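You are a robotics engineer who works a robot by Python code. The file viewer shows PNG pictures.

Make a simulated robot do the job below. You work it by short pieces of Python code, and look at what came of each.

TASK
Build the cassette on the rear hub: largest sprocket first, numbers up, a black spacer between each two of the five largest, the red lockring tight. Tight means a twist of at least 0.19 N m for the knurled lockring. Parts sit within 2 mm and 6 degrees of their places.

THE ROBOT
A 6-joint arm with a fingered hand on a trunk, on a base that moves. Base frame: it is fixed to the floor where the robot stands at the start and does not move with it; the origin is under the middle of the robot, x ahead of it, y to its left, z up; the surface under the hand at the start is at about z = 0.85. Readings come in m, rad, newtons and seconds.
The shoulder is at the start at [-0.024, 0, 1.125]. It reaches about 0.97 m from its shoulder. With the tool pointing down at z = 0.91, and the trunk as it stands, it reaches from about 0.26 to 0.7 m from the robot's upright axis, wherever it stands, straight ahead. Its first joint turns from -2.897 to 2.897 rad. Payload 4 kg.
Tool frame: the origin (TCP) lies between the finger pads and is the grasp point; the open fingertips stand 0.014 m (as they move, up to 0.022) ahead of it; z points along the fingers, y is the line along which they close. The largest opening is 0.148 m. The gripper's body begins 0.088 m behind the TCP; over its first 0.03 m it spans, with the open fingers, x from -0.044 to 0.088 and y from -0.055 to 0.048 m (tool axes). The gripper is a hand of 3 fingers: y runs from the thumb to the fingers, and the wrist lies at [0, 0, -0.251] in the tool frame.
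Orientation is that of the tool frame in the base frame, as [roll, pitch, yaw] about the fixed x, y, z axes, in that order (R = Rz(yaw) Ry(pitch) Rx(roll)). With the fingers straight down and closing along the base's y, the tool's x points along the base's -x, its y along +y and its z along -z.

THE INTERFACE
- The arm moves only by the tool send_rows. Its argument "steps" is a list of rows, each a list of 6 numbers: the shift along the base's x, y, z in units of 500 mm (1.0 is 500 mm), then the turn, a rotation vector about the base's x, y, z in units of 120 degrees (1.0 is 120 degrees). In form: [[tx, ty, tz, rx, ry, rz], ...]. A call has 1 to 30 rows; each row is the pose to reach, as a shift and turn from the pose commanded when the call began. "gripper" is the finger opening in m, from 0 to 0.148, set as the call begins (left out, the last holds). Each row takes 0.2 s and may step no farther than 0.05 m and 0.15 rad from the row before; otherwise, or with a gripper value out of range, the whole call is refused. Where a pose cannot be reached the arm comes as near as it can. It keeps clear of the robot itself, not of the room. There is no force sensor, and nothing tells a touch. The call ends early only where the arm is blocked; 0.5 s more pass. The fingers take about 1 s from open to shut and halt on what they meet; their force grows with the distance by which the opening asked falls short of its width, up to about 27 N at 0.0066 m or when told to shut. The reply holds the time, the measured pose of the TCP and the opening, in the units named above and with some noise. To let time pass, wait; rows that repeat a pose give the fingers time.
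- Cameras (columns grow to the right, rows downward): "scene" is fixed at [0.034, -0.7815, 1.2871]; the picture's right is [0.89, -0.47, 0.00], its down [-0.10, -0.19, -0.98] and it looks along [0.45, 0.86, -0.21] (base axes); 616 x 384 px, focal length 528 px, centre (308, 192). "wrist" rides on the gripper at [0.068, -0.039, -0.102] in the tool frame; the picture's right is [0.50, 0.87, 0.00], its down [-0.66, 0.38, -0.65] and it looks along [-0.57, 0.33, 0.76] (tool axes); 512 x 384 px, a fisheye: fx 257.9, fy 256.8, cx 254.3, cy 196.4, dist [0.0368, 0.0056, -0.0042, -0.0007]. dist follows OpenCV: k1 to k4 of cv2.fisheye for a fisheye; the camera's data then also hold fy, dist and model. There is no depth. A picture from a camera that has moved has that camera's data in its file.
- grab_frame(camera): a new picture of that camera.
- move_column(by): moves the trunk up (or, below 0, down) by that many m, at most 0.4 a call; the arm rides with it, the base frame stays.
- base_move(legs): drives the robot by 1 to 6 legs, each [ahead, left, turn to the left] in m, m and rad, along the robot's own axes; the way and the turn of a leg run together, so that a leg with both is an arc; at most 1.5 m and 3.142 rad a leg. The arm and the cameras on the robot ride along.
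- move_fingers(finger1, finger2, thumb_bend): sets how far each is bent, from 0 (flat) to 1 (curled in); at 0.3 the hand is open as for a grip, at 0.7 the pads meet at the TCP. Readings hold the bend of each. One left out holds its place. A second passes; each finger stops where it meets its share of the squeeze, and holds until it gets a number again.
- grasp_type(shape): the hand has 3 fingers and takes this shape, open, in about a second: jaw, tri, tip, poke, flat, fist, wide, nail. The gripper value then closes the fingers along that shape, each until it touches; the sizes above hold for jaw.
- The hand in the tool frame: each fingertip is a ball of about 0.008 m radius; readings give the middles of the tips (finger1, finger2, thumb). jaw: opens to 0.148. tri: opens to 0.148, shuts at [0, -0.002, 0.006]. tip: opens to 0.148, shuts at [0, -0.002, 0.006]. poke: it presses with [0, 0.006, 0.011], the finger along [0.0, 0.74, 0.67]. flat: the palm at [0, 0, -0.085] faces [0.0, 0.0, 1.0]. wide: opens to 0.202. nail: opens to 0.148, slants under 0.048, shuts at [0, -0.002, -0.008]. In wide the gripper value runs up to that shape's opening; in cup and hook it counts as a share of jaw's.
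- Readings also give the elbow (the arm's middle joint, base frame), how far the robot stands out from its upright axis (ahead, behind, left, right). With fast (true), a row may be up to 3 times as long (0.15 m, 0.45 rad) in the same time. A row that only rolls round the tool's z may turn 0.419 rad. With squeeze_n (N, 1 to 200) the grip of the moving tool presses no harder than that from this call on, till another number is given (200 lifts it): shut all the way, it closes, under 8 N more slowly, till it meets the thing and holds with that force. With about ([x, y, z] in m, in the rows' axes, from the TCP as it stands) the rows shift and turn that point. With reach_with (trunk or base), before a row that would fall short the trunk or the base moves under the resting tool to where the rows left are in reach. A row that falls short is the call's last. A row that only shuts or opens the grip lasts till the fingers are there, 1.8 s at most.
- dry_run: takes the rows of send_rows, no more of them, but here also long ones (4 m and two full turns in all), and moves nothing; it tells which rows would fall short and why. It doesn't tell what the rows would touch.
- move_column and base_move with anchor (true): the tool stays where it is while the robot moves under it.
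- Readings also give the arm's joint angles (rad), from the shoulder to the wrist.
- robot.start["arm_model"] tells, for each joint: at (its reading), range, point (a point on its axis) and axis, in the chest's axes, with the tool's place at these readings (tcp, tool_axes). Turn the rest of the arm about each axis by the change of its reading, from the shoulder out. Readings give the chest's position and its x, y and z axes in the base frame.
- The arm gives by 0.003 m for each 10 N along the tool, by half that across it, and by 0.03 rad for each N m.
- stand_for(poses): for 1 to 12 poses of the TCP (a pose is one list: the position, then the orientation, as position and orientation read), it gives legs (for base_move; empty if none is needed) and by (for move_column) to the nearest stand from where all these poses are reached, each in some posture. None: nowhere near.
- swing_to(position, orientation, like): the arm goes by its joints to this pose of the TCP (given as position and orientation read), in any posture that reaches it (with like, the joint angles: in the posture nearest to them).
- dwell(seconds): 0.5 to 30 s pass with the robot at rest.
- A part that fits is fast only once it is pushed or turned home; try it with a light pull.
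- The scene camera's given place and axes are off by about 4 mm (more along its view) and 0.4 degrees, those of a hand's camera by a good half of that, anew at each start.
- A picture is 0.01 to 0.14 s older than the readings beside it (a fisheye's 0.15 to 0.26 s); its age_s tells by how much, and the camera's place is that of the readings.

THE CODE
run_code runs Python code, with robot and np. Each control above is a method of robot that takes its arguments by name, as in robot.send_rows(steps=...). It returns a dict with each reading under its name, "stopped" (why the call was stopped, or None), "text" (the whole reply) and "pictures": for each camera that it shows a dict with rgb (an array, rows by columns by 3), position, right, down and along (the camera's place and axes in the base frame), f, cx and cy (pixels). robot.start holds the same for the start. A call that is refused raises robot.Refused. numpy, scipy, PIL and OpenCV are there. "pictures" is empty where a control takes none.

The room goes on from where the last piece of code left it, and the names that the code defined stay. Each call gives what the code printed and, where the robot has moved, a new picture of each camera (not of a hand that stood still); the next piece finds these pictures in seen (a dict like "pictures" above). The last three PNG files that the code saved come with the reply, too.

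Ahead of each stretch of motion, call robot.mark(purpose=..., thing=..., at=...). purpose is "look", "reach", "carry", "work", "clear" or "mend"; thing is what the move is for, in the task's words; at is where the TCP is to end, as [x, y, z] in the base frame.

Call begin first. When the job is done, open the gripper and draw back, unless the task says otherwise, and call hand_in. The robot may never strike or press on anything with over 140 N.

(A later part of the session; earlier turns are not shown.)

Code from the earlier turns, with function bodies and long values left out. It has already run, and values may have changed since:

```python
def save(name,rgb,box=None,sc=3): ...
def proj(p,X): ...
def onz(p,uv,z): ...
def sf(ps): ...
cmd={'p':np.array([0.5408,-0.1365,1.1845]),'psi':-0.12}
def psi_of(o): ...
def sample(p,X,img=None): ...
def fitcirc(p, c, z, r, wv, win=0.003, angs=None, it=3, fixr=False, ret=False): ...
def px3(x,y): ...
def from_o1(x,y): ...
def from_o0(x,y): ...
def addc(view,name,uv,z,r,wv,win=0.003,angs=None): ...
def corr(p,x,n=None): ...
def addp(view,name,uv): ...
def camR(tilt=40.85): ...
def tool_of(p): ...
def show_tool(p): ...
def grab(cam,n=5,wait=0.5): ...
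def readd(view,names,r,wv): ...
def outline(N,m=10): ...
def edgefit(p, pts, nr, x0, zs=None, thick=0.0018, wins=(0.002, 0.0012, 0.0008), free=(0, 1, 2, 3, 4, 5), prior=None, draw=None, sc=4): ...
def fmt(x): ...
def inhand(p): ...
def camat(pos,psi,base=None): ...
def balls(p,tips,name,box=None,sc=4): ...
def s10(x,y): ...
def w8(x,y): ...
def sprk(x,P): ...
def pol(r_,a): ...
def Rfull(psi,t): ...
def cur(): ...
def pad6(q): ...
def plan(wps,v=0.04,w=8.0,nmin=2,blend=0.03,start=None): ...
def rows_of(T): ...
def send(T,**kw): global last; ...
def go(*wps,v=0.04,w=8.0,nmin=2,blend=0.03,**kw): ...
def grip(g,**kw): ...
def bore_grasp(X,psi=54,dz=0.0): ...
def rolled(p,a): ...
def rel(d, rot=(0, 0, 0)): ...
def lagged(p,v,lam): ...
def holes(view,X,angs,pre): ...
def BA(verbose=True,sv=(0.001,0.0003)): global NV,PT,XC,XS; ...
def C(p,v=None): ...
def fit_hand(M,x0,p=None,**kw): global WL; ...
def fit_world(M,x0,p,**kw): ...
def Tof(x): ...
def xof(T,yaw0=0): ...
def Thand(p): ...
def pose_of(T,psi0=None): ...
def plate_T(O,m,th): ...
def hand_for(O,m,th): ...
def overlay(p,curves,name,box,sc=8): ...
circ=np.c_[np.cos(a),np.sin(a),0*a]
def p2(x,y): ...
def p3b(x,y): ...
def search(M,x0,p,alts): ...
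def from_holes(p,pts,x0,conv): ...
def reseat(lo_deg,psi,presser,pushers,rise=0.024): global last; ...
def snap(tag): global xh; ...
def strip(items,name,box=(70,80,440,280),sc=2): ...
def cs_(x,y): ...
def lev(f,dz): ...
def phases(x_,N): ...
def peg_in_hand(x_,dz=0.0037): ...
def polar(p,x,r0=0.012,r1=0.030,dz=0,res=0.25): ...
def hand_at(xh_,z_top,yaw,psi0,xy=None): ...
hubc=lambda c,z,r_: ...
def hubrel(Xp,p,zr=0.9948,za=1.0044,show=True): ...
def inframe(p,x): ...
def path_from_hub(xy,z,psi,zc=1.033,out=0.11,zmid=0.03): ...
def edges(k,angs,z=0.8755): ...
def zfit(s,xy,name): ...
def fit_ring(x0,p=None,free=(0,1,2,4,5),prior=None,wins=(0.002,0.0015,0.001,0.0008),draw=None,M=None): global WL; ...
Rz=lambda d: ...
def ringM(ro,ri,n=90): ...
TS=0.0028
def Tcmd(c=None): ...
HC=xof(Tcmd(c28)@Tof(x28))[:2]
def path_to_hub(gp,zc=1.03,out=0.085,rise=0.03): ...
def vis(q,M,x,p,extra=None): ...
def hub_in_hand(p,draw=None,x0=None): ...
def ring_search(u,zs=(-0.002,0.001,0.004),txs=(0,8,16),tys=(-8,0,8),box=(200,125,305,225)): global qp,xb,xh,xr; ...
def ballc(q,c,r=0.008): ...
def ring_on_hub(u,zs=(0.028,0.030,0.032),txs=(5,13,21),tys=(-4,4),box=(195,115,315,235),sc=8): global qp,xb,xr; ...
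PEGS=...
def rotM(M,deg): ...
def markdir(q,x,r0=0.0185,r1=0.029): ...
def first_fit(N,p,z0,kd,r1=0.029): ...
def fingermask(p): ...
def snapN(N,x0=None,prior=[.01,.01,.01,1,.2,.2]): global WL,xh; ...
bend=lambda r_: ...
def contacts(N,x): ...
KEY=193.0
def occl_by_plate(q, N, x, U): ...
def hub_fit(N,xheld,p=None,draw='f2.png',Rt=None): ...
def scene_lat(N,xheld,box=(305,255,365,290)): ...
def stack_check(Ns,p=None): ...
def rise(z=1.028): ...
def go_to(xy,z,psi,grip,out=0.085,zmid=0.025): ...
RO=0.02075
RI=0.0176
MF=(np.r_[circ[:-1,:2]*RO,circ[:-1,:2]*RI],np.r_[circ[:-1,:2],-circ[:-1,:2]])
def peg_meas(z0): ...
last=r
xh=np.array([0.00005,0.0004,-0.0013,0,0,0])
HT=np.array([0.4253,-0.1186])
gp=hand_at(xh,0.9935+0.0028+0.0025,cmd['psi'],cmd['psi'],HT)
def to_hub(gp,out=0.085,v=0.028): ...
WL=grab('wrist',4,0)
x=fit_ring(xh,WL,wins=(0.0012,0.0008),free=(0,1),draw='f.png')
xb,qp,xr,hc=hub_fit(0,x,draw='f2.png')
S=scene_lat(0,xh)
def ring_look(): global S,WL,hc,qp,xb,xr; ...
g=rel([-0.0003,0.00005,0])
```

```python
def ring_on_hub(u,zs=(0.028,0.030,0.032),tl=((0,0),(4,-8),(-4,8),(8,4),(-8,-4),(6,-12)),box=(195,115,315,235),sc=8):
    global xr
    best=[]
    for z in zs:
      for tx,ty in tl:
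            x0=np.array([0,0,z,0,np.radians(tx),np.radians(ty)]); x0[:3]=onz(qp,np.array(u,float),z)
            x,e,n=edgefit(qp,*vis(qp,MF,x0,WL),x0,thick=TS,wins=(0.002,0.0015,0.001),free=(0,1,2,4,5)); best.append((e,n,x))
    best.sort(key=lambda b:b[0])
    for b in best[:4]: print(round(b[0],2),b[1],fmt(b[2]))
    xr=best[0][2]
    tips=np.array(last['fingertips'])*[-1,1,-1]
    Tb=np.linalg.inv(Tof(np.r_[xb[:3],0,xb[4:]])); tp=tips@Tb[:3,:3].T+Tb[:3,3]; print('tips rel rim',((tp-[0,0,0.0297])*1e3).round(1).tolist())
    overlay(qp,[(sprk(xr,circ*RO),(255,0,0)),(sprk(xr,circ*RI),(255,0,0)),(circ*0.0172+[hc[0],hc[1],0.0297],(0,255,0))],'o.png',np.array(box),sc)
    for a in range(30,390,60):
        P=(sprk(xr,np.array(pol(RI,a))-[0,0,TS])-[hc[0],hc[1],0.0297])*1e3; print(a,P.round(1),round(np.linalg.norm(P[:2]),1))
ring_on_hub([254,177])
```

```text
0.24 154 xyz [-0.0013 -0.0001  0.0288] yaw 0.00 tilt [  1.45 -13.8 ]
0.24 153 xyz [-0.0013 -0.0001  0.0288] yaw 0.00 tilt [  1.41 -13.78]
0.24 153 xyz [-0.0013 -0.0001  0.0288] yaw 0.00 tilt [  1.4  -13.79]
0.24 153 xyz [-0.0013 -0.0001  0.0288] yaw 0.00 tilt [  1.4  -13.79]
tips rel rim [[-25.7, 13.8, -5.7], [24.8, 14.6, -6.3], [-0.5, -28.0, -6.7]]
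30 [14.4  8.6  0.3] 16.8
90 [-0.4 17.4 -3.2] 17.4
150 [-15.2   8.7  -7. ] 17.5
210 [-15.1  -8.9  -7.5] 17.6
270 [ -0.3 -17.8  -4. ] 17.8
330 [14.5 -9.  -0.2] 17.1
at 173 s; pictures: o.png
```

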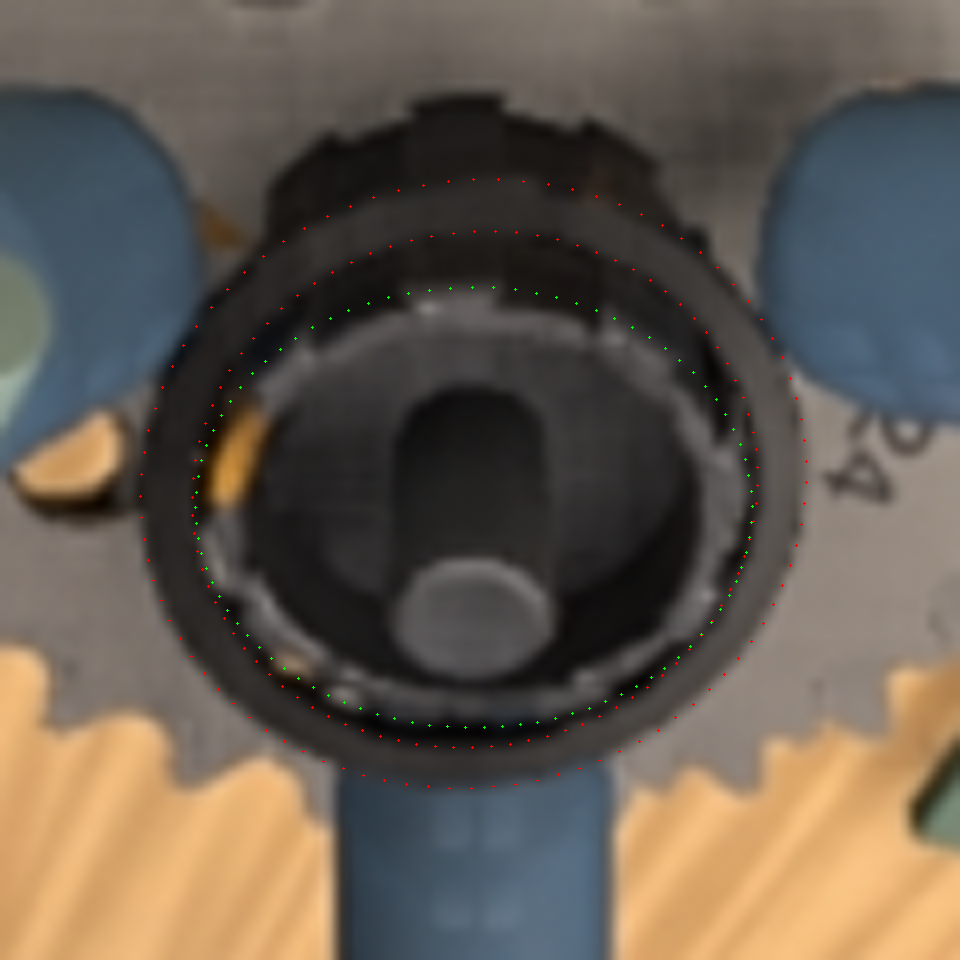

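```python
g=rel([0.0009,0.0001,0])
robot.mark(purpose='mend',thing='black spacer',at=[float(v) for v in g[:3]])
send([(g+cur())/2+[0,0,-0.0014,0,0,0]]+[g+[0,0,z,0,0,0] for z in (-0.0014,0,0.001,0.002,0.0028,0.0028)]); ring_look()
```

```text
t 174.6 n 7 cmd [  0.4244  -0.1186   0.9962 -86.0051   0.       0.    ] | pos [0.4267, -0.1196, 0.9974] psi -85.92 w 0.0339 q7 -0.192
  tip r [29.  29.3 27.7] z [5.4 6.2 6.4] [0.59, 0.59, 0.6]
  ring in hand xyz [ 0.0003  0.0008 -0.0013] yaw 0.00 tilt [0. 0.] 0.58 124
  28T xyz [-0.0004  0.0002 -0.0307] yaw -79.78 tilt [0.09 0.17] 0.28 225 | dz vs cmd 1.59 dxy [-0.88 -1.58]
  rim [-0.32  0.09] 0.13 axle [-0.17  0.27] 4.54 0.09
  part-hub [0.78 0.54] top over rim -0.19 tilt [-0.09 -0.17] key off 81.18
at 175 s; pictures: scene, wrist, s.png, w.png
```

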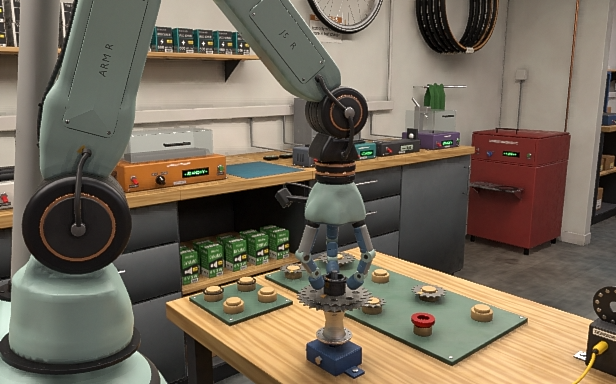

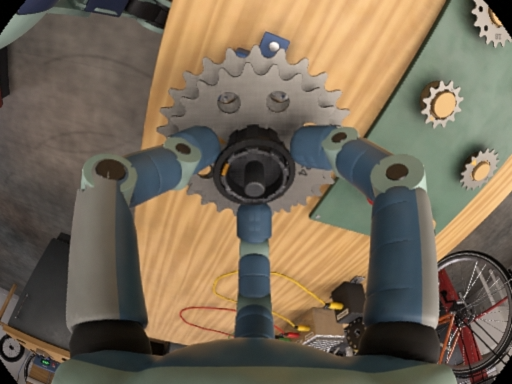

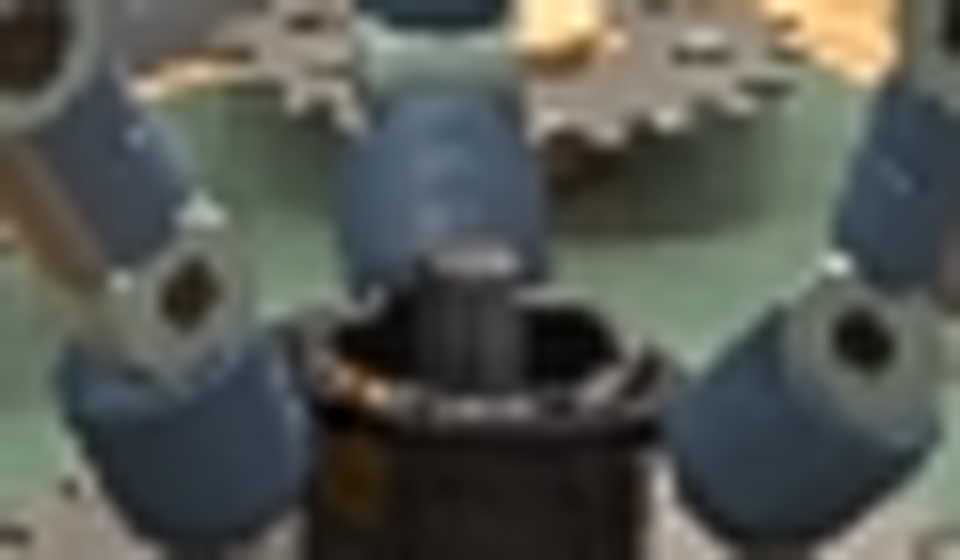

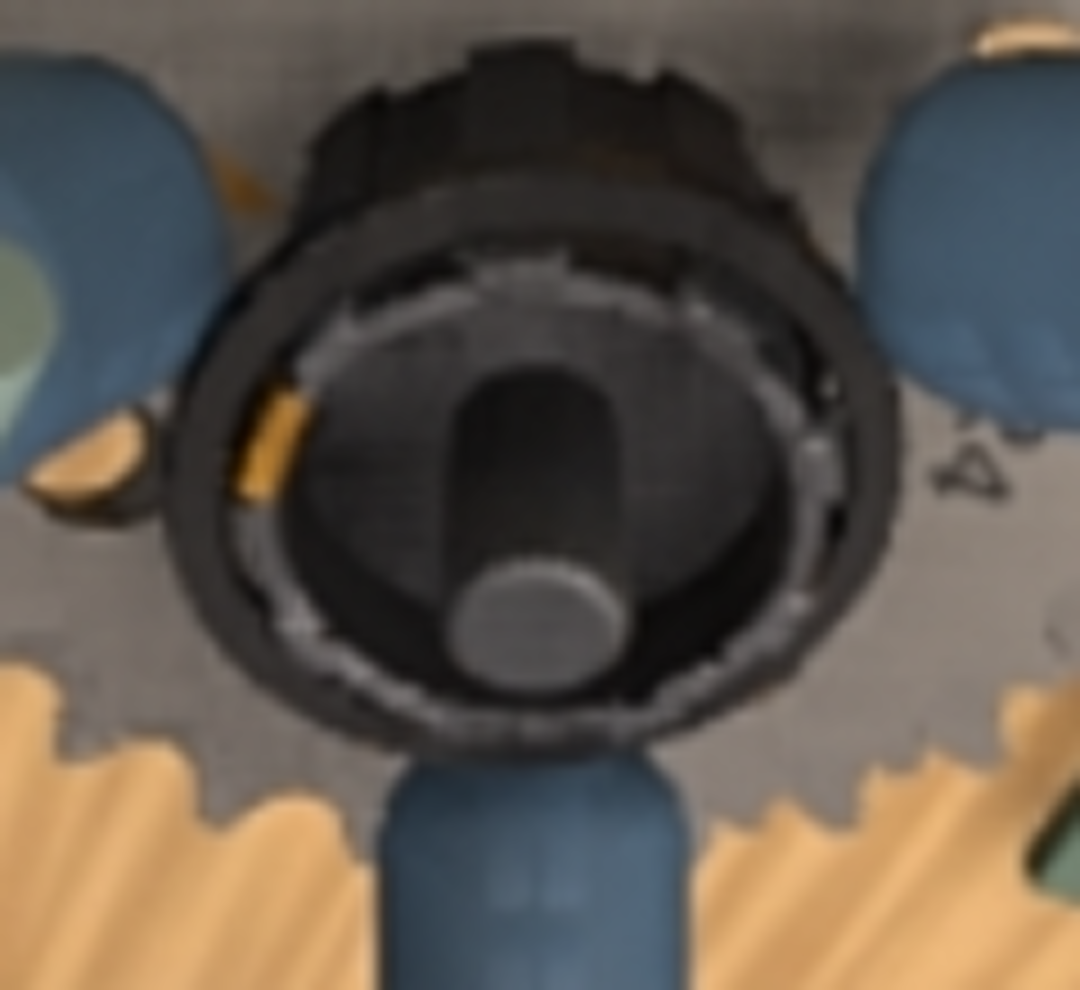

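```python
def release(grip,thing,z=1.028):
    global WL,S
    c=cur(); robot.mark(purpose='clear',thing=thing,at=[float(HC[0]),float(HC[1]),z])
    send([c,c+[0,0,0.001,0,0,0]]+list(plan([np.r_[HC,z,c[3],0,0]],v=0.03,start=c+[0,0,0.001,0,0,0])),gripper=grip,squeeze_n=200)
    WL=grab('wrist',4,0); save('w.png',WL['rgb'],(160,20,350,210),5)
    S=grab('scene',6,0); save('s.png',S['rgb'],(290,255,380,320),12)
release(0.104,'black spacer')
```

```text
t 180.8 n 5 cmd [  0.4262  -0.1189   1.028  -86.0051   0.       0.    ] | pos [0.4274, -0.1205, 1.029] psi -85.92 w 0.0997 q7 -0.192
  tip r [59.9 60.6 60.1] z [6.7 6.4 5.9] [0.42, 0.42, 0.43]
at 181 s; pictures: scene, wrist, w.png, s.png
```

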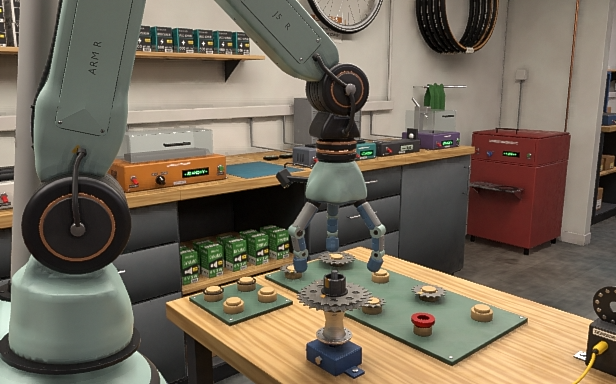

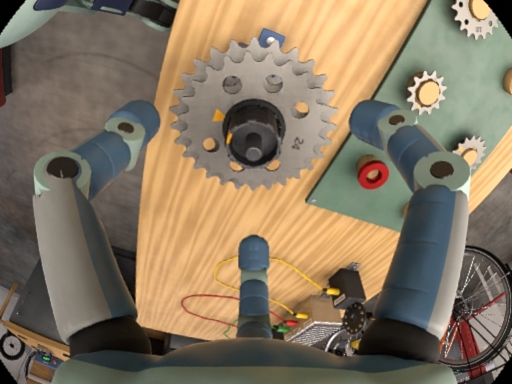

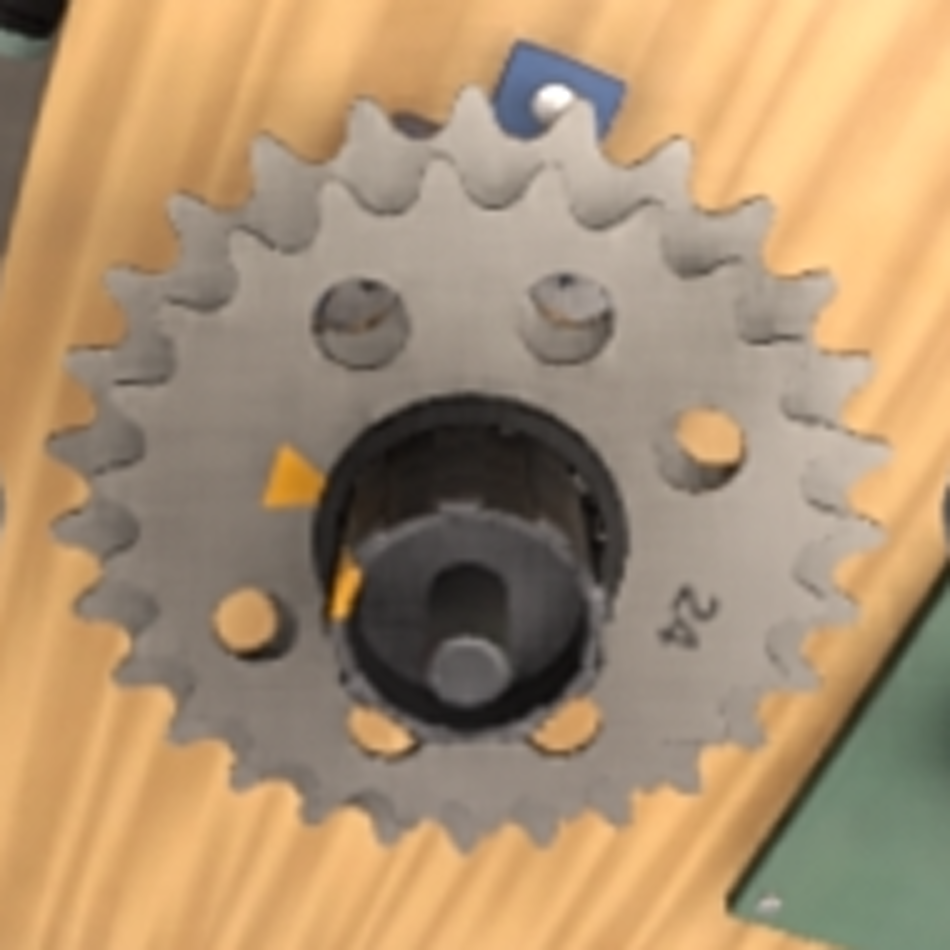

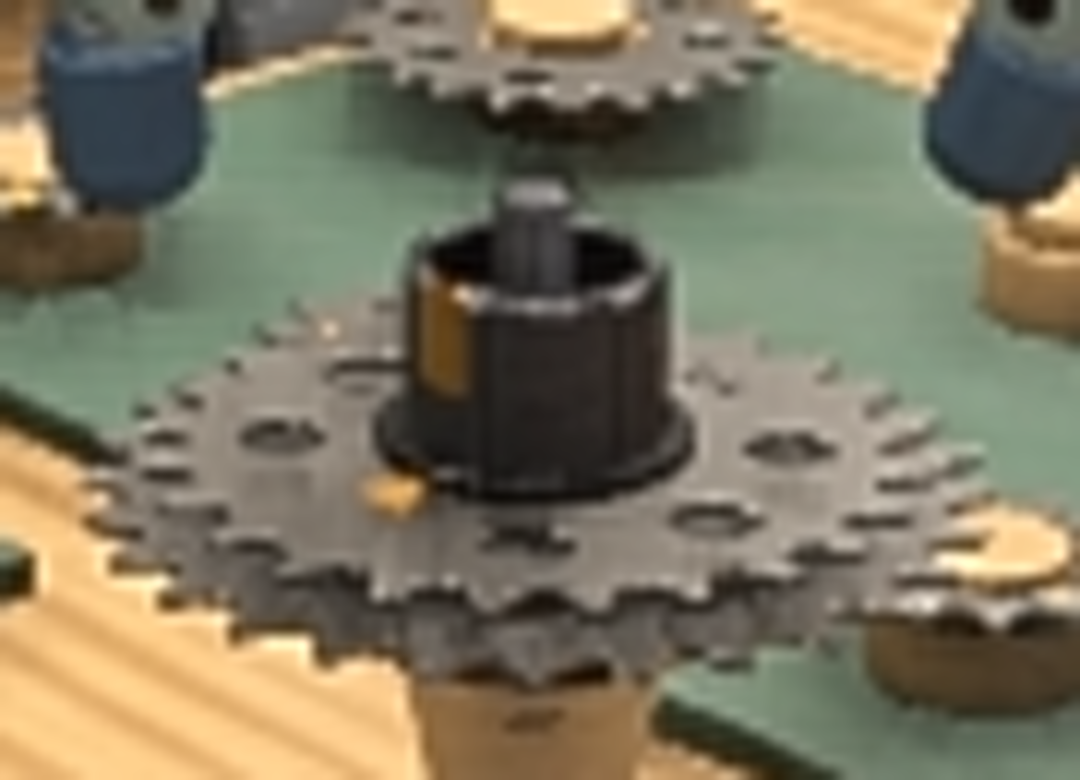

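```python
PSH=-86; N=21; px,py,kd=PEGS[N]; ps=PSH-(KEY-kd)
robot.mark(purpose='reach',thing='21T sprocket',at=[px,py,0.875])
def go_to(xy,z,psi,grip=None,out=0.085,zmid=0.025):
    c=cur(); d=np.array(xy)-HC; L=np.linalg.norm(d); d/=L; f=out/L
    wp=[np.r_[HC+d*out,c[2],c[3]+(psi-c[3])*f,0,0], np.r_[xy,z+zmid,psi,0,0], np.r_[xy,z,psi,0,0]]
    T=plan(wp,v=0.04,blend=0.022); kw={} if grip is None else dict(gripper=grip,squeeze_n=200)
    return send(list(T)+[T[-1],T[-1]],**kw)
go_to((px,py),0.899,ps,out=0.11)
WL=grab('wrist',4,0); save('w.png',WL['rgb'],None,2)
xh,pcen=first_fit(N,WL,0.876-0.899,kd)
print((Thand(WL)@np.r_[xh[:3],1]).round(4),(np.array(last['position'])+Rz(cmd['psi'])@xh[:3]).round(4),(Tcmd()@np.r_[xh[:3],1]).round(4))
```

```text
t 184.5 n 18 cmd [   0.652    0.256    0.899 -188.       0.       0.   ] | pos [0.6506, 0.2543, 0.8978] psi 172.27 w 0.0997 q7 2.276
  tip r [59.9 60.6 60.1] z [6.7 6.4 5.9] [0.42, 0.42, 0.43]
21 xyz [-0.0018 -0.0009 -0.0206] yaw 278.74 tilt [-0.19  0.5 ] 0.14 231 mark world 90.74 phase 12.59 peg [-2.07 -1.09] 13.82
[0.6539 0.2555 0.876  1.    ] [0.6525 0.2549 0.8772] [0.6539 0.2566 0.8784 1.    ]
at 185 s; pictures: scene, wrist, w.png, p.png
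```

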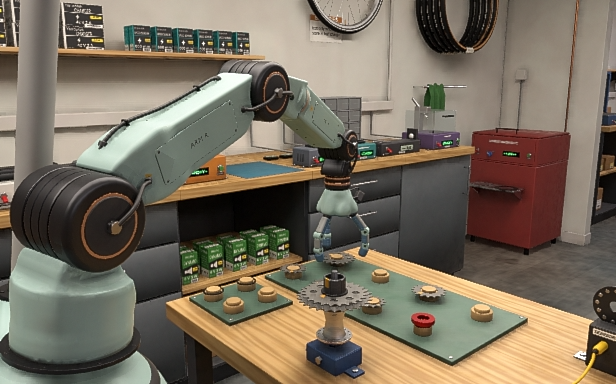

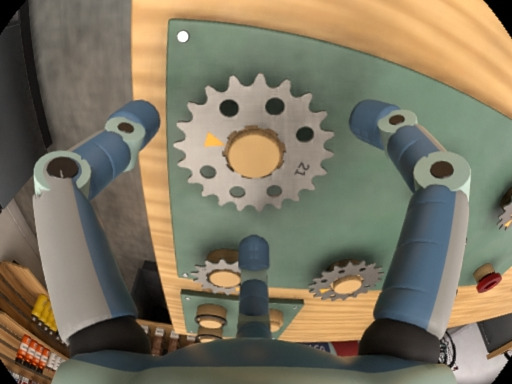

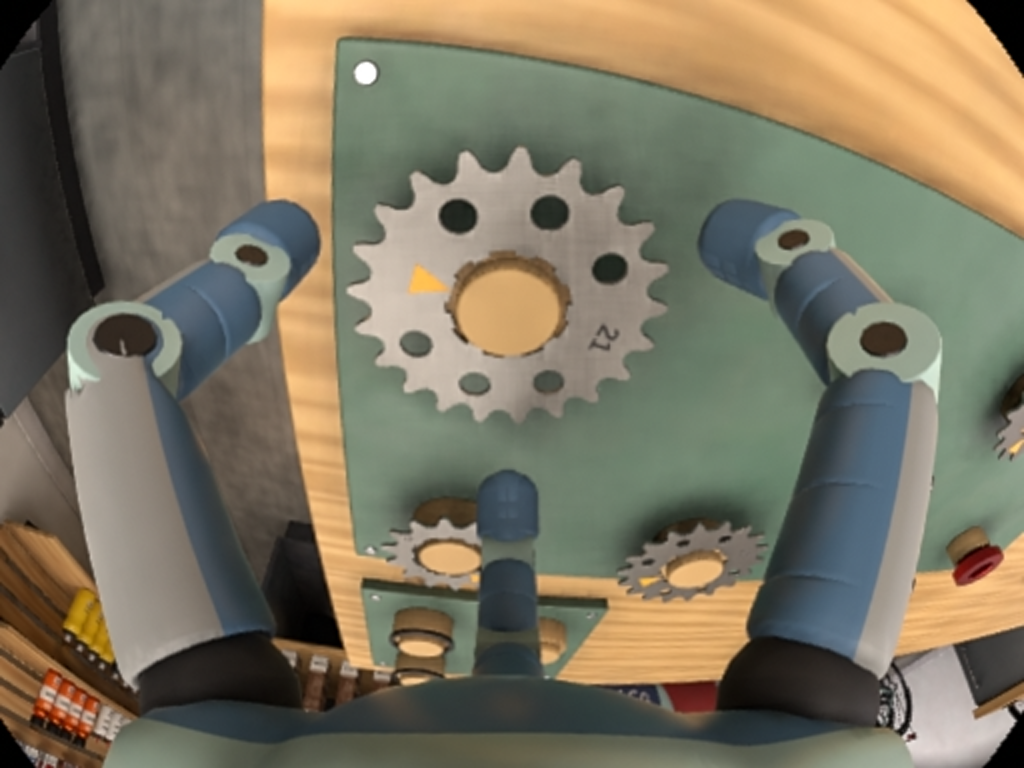

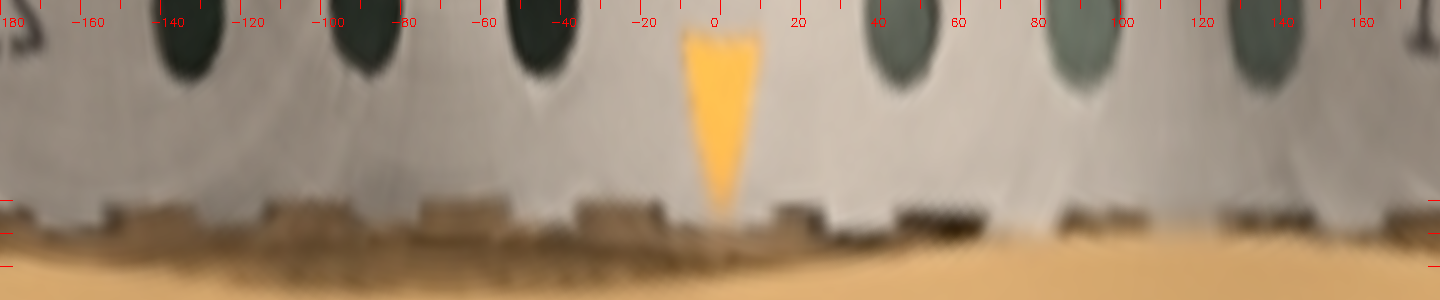

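```python
def est_world(x):
    return ((Thand(WL)@np.r_[x[:3],1])[:3]+np.array(last['position'])+Rz(cmd['psi'])@x[:3]+(Tcmd()@np.r_[x[:3],1])[:3])/3
Rpf=lambda N:12.7/2/np.sin(np.pi/N)
w=est_world(xh); g=np.r_[w[:2],0.8740,cmd['psi'],0,0]
send([g+[0,0,dz,0,0,0] for dz in (0.017,0.009,0.004,0.001,0,0)],squeeze_n=4)
snapN(N,[0,0,0.0025,xh[3],0,0]); x_pre=xh.copy(); contacts(N,xh)
```

```text
t 185.8 n 6 cmd [   0.6535    0.2557    0.874  -188.        0.        0.    ] | pos [0.6537, 0.2541, 0.8744] psi 172.27 w 0.0996 q7 2.272
  tip r [59.9 60.6 60.1] z [6.7 6.4 5.9] [0.42, 0.42, 0.43]
  in hand xyz [ 0.0009 -0.0005  0.0029] yaw 278.64 tilt [-0.1   0.41] 0.18 226
  r-Rp [18.2 17.6 17. ] depth [8.1 7.1 7.1] off gap [0.25 0.27 0.22]
at 186 s; pictures: scene, wrist, f.png
```

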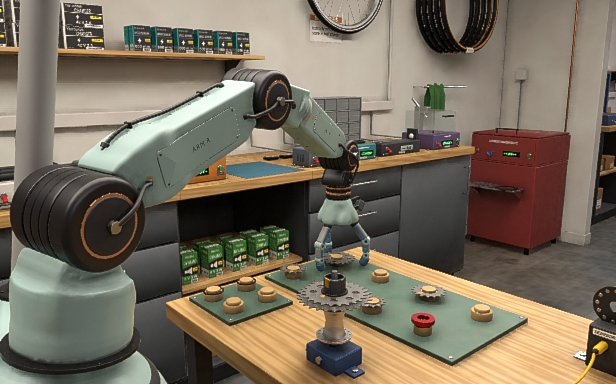

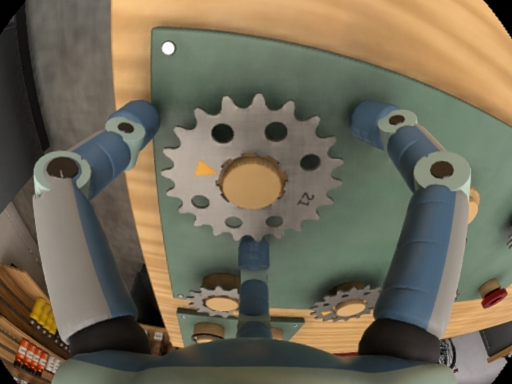

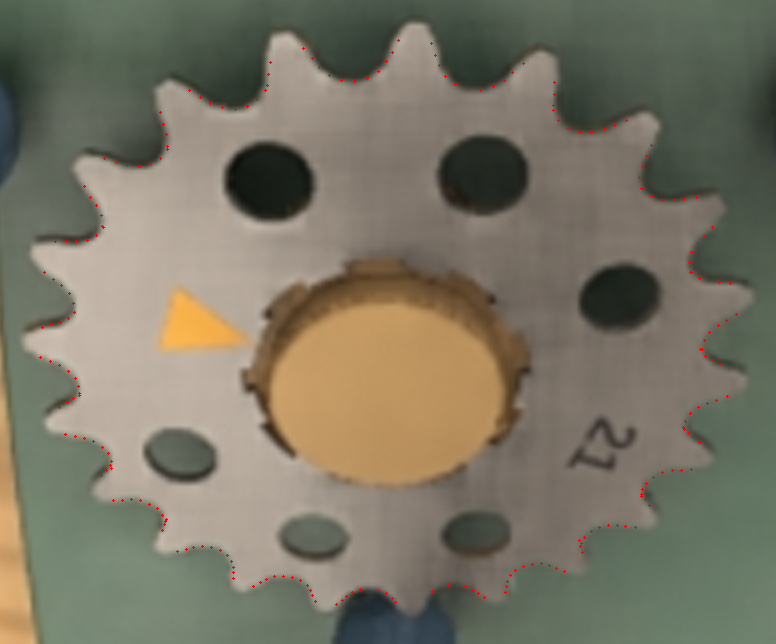

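```python
def close3(R,x,k=1.0,df=4.5,dt=4.0):
    global last
    o=lambda a:k*1e3*(x[0]*np.cos(np.radians(a))+x[1]*np.sin(np.radians(a)))
    r=robot.move_fingers(finger1=bend(R+df+o(150)),finger2=bend(R+df+o(30)),thumb_bend=bend(R+dt+o(270))); last=r
    tp=np.array(r['fingertips']); print('t',r['t'],'asked',np.round([R+df+o(150),R+df+o(30),R+dt+o(270)],1),'tip r',(np.hypot(tp[:,0],tp[:,1])*1e3).round(1),r['bend'])
close3(Rpf(N),xh,0.7)
snapN(N); contacts(N,xh)
```

```text
t 187.1 asked [46.4 47.5 46.9] tip r [56.2 50.1 48.5] [0.44, 0.47, 0.48]
  in hand xyz [0.0007 0.0015 0.003 ] yaw 278.61 tilt [-0.24  0.42] 0.18 216
  r-Rp [13.4  6.1  7.4] depth [6.8 7.1 7.2] off gap [0.34 0.23 0.18]
at 187 s; pictures: scene, wrist, f.png
```

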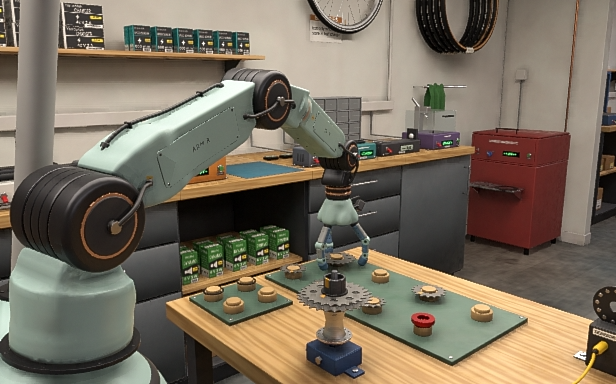

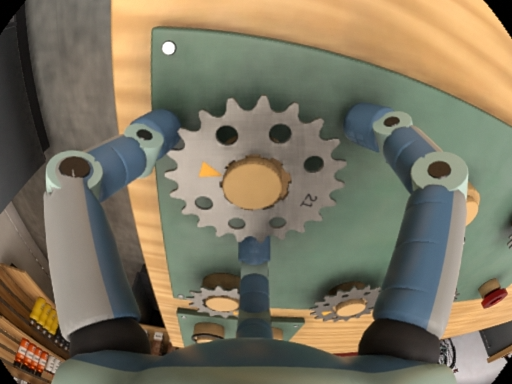

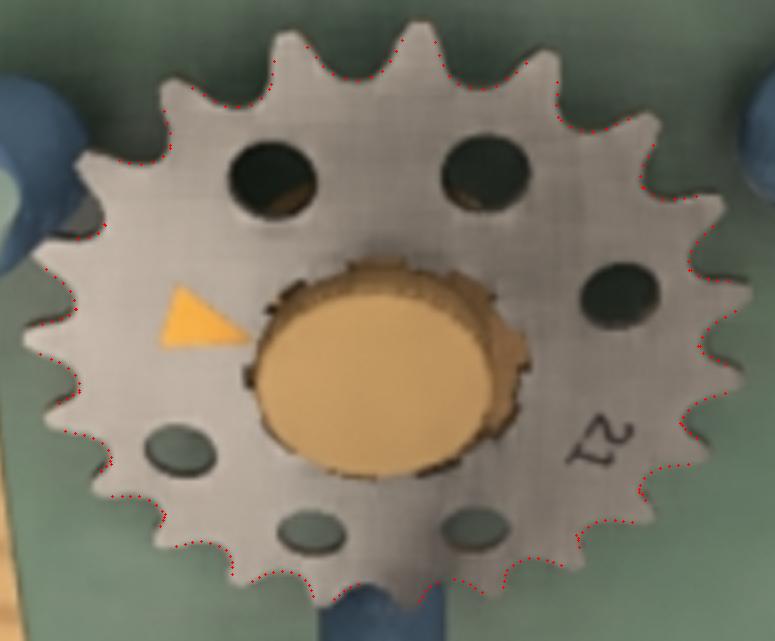

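```python
g=cur()+[0,0,0.0015,0,0,0]; send([g,g])
r=robot.move_fingers(finger1=bend(Rpf(N)+4.3)); last=r; print(r['fingertips'],r['bend'])
snapN(N); contacts(N,xh); pc_=peg_in_hand([0.001,0,0.0015])
```

```text
t 187.6 n 2 cmd [   0.6535    0.2557    0.8755 -188.        0.        0.    ] | pos [0.6532, 0.2549, 0.8744] psi 172.27 w 0.0748 q7 2.274
  tip r [56.  48.2 46.4] z [5.7 6.4 6. ] [0.44, 0.48, 0.49]
[[0.0423, 0.0246, 0.0065], [-0.0418, 0.0252, 0.0069], [-0.0013, -0.0464, 0.006]] [0.47, 0.48, 0.49]
  in hand xyz [-0.0005  0.0019  0.0025] yaw 279.96 tilt [-0.75 -0.85] 0.17 214
  r-Rp [5.1 5.7 5.6] depth [6.3 7.9 7.4] off gap [0.24 0.1  0.27]
  peg in hand [-0.3  0. ] 13.92 0.11
at 189 s; pictures: scene, wrist, f.png
```

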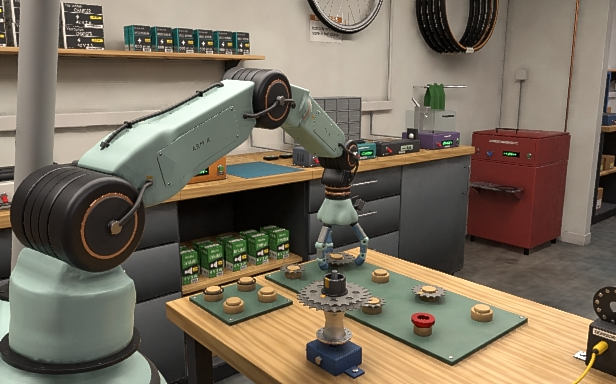

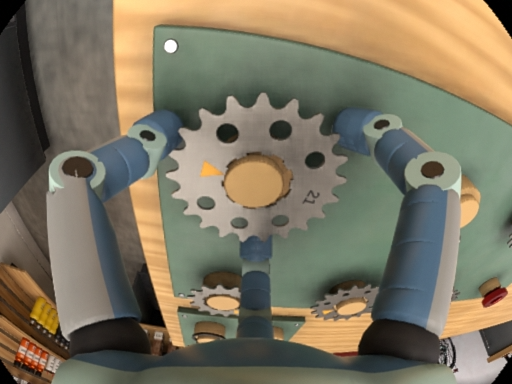

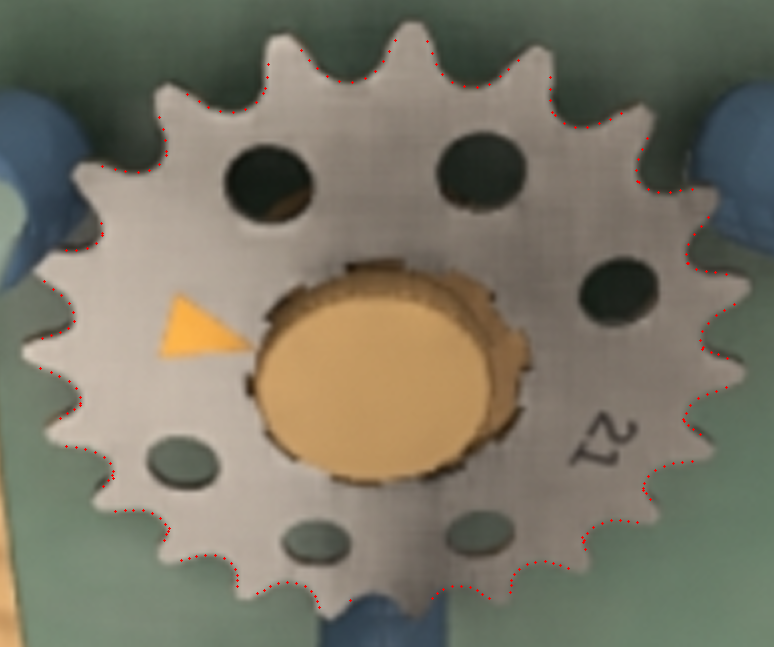

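```python
def lift(N,thing,pc):
    d=np.clip((np.array(pc)-xh[:2])*0.7,-0.0015,0.0015); g=rel([d[0],d[1],0])
    robot.mark(purpose='carry',thing=thing,at=[float(HT[0]),float(HT[1]),0.995])
    send([g+[0,0,z,0,0,0] for z in (0.001,0.0025,0.005,0.009,0.013,0.013)])
    snapN(N); contacts(N,xh)
lift(N,'21T sprocket',pc_)
```

```text
t 190.2 n 6 cmd [   0.6535    0.257     0.8885 -188.        0.        0.    ] | pos [0.6544, 0.2566, 0.8878] psi 172.27 w 0.0647 q7 2.274
  tip r [46.3 51.1 45.6] z [5.9 5.8 6.8] [0.49, 0.47, 0.5]
  in hand xyz [0.0012 0.002  0.0033] yaw 278.79 tilt [ 1.76 -0.25] 0.18 218
  r-Rp [3.8 6.3 5.3] depth [7.9 8.2 6.9] off gap [0.45 0.08 0.16]
at 190 s; pictures: scene, wrist, f.png
```

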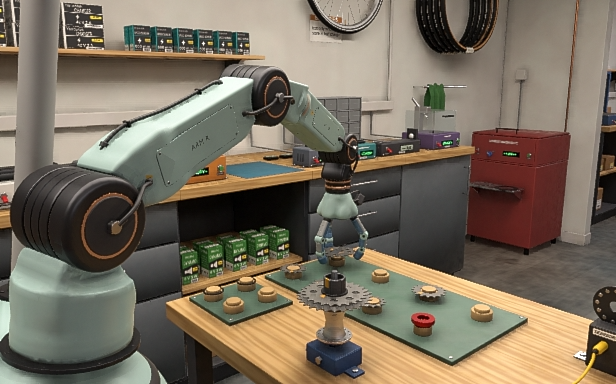

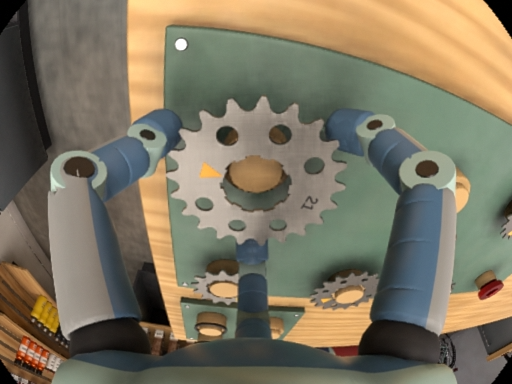

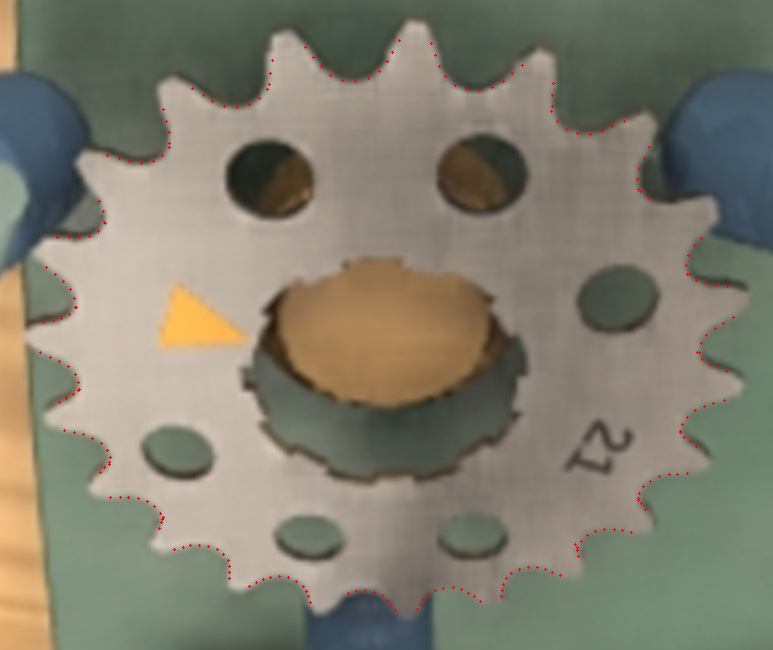

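```python
KEY=192.8; HT=np.array([0.4250,-0.1186])
def sprocket_look(N):
    global xb,qp,xr,hc,S
    snapN(N); contacts(N,xh); xb,qp,xr,hc=hub_fit(N,xh,draw=None); S=scene_lat(N,xh)
    u=proj(inhand(WL),xh[None,:3])[0].astype(int); save('w.png',WL['rgb'],(u[0]-60,u[1]-50,u[0]+60,u[1]+50),9)
gp=hand_at(xh,0.9935+0.0018+0.0028,KEY,PSH,HT); print(gp)
robot.mark(purpose='carry',thing='21T sprocket',at=[float(v) for v in gp[:3]])
to_hub(gp,out=0.11,v=0.03)
sprocket_look(N)
```

```text
[  0.42283791  -0.11753691   0.99484221 -85.99311642   0.12422793
   1.77174872]
t 194.9 n 23 cmd [  0.4228  -0.1175   0.9948 -85.9931   0.1242   1.7717] | pos [0.4231, -0.1182, 0.9949] psi -86.09 w 0.0667 q7 -0.176
  tip r [46.1 48.1 47.2] z [6.  5.9 6.3] [0.49, 0.48, 0.48]
  in hand xyz [0.0004 0.0038 0.0058] yaw 277.08 tilt [ 2.99 -2.23] 0.43 171
  r-Rp [2.2 2.7 9. ] depth [ 9.4 12.5  7.6] off gap [-0.35  0.04  0.26]
  28T xyz [ 0.0006  0.004  -0.0305] yaw -79.33 tilt [ 1.4 -0.1] 0.22 89 | dz vs cmd 0.33 dxy [-1.19 -0.21]
  rim [-0.2  -0.45] 0.1 axle [ 0.01 -0.31] 4.59 0.09
  part-hub [-0.06  1.08] top over rim 6.7 tilt [ 1.59 -2.14] key off -1.97
at 195 s; pictures: scene, wrist, f.png, s.png, w.png
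```

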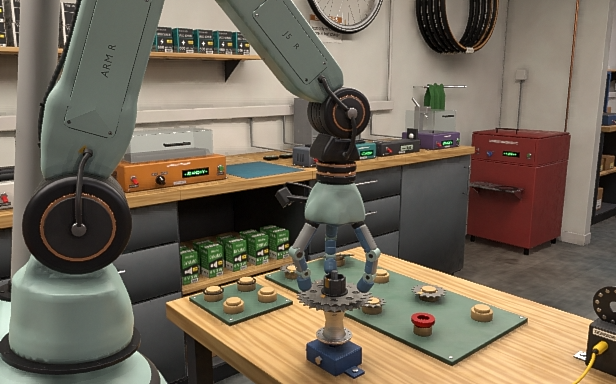

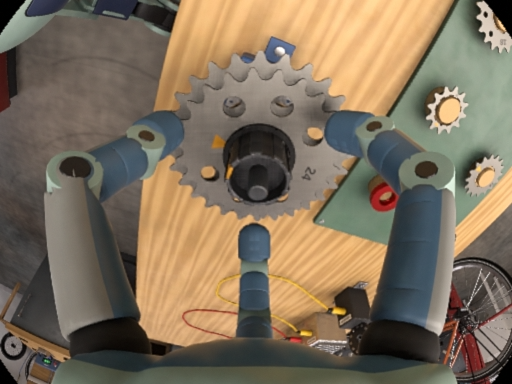

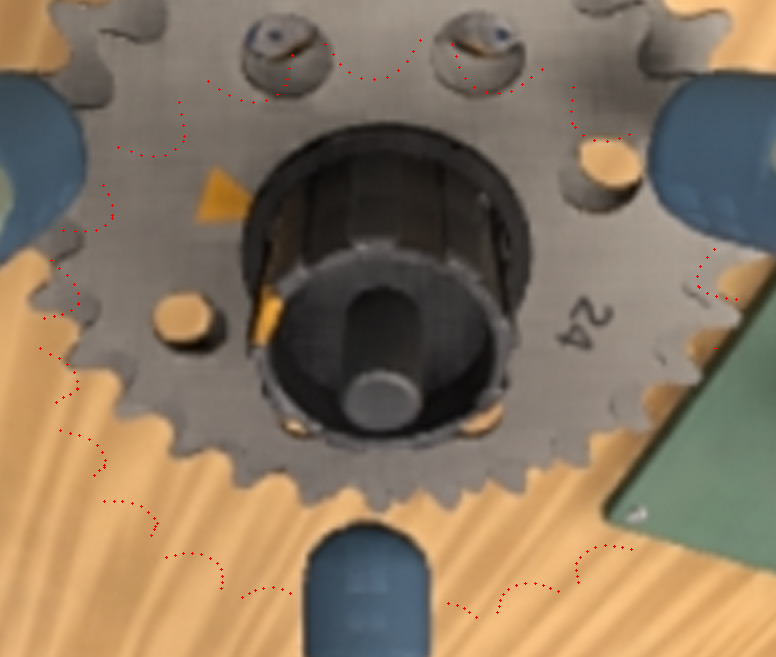

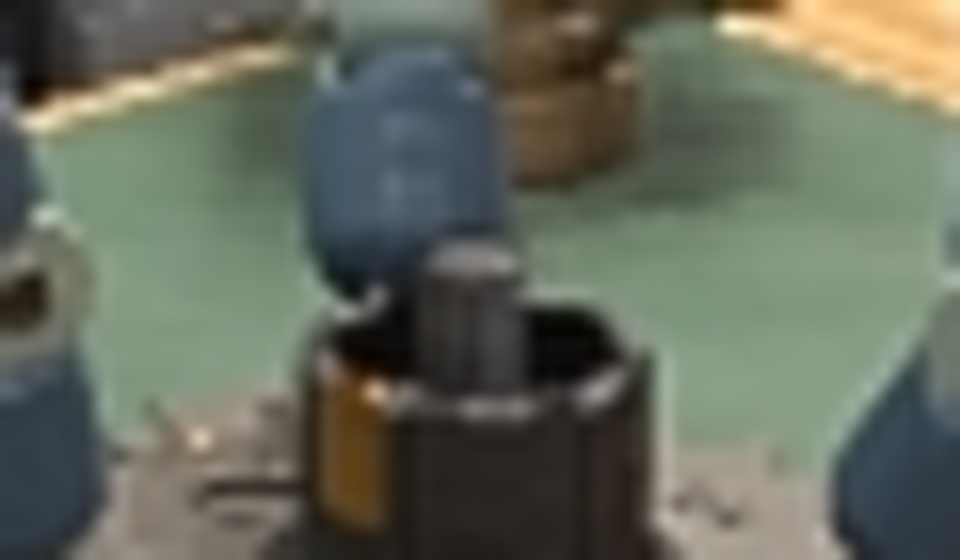

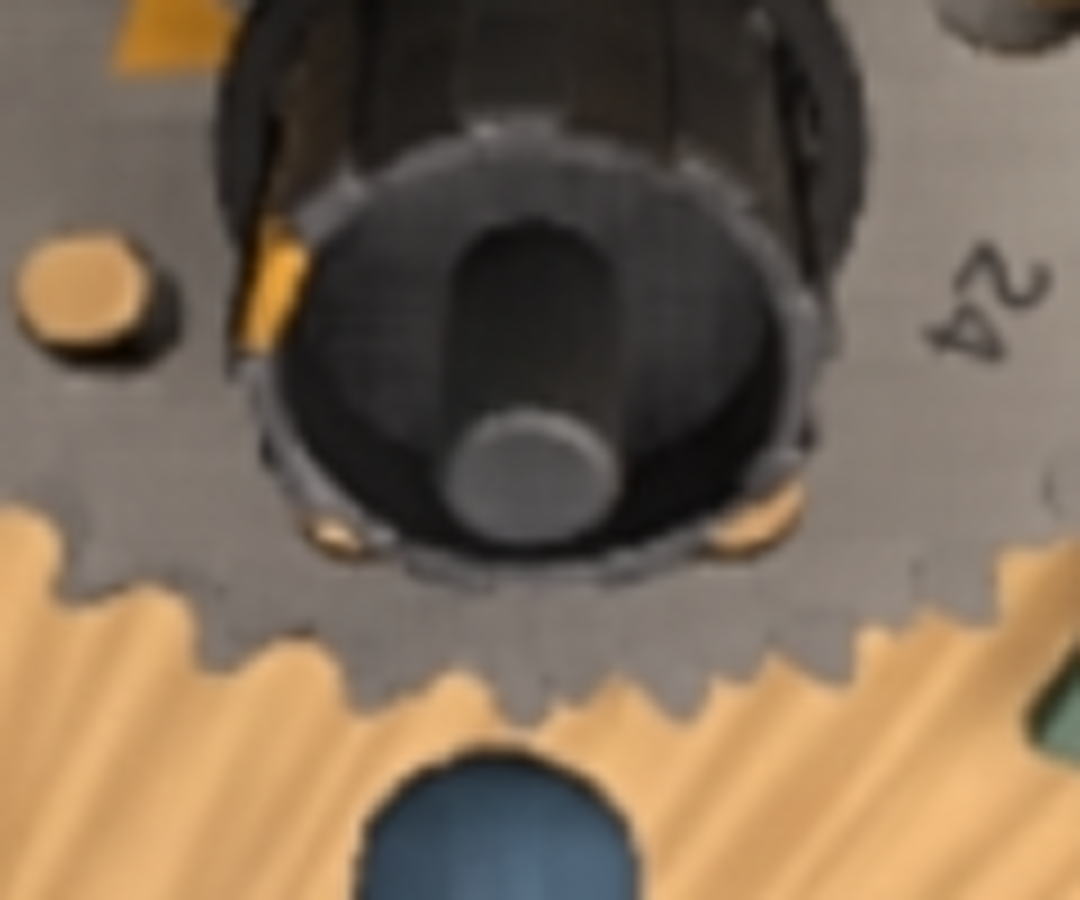

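```python
S=grab('scene',8,0); save('s.png',S['rgb'],(260,225,440,335),7); save('s2.png',S['rgb'],None,2)
save('w.png',WL['rgb'],None,2)
```

```text
at 195 s; pictures: s.png, s2.png, w.png
```

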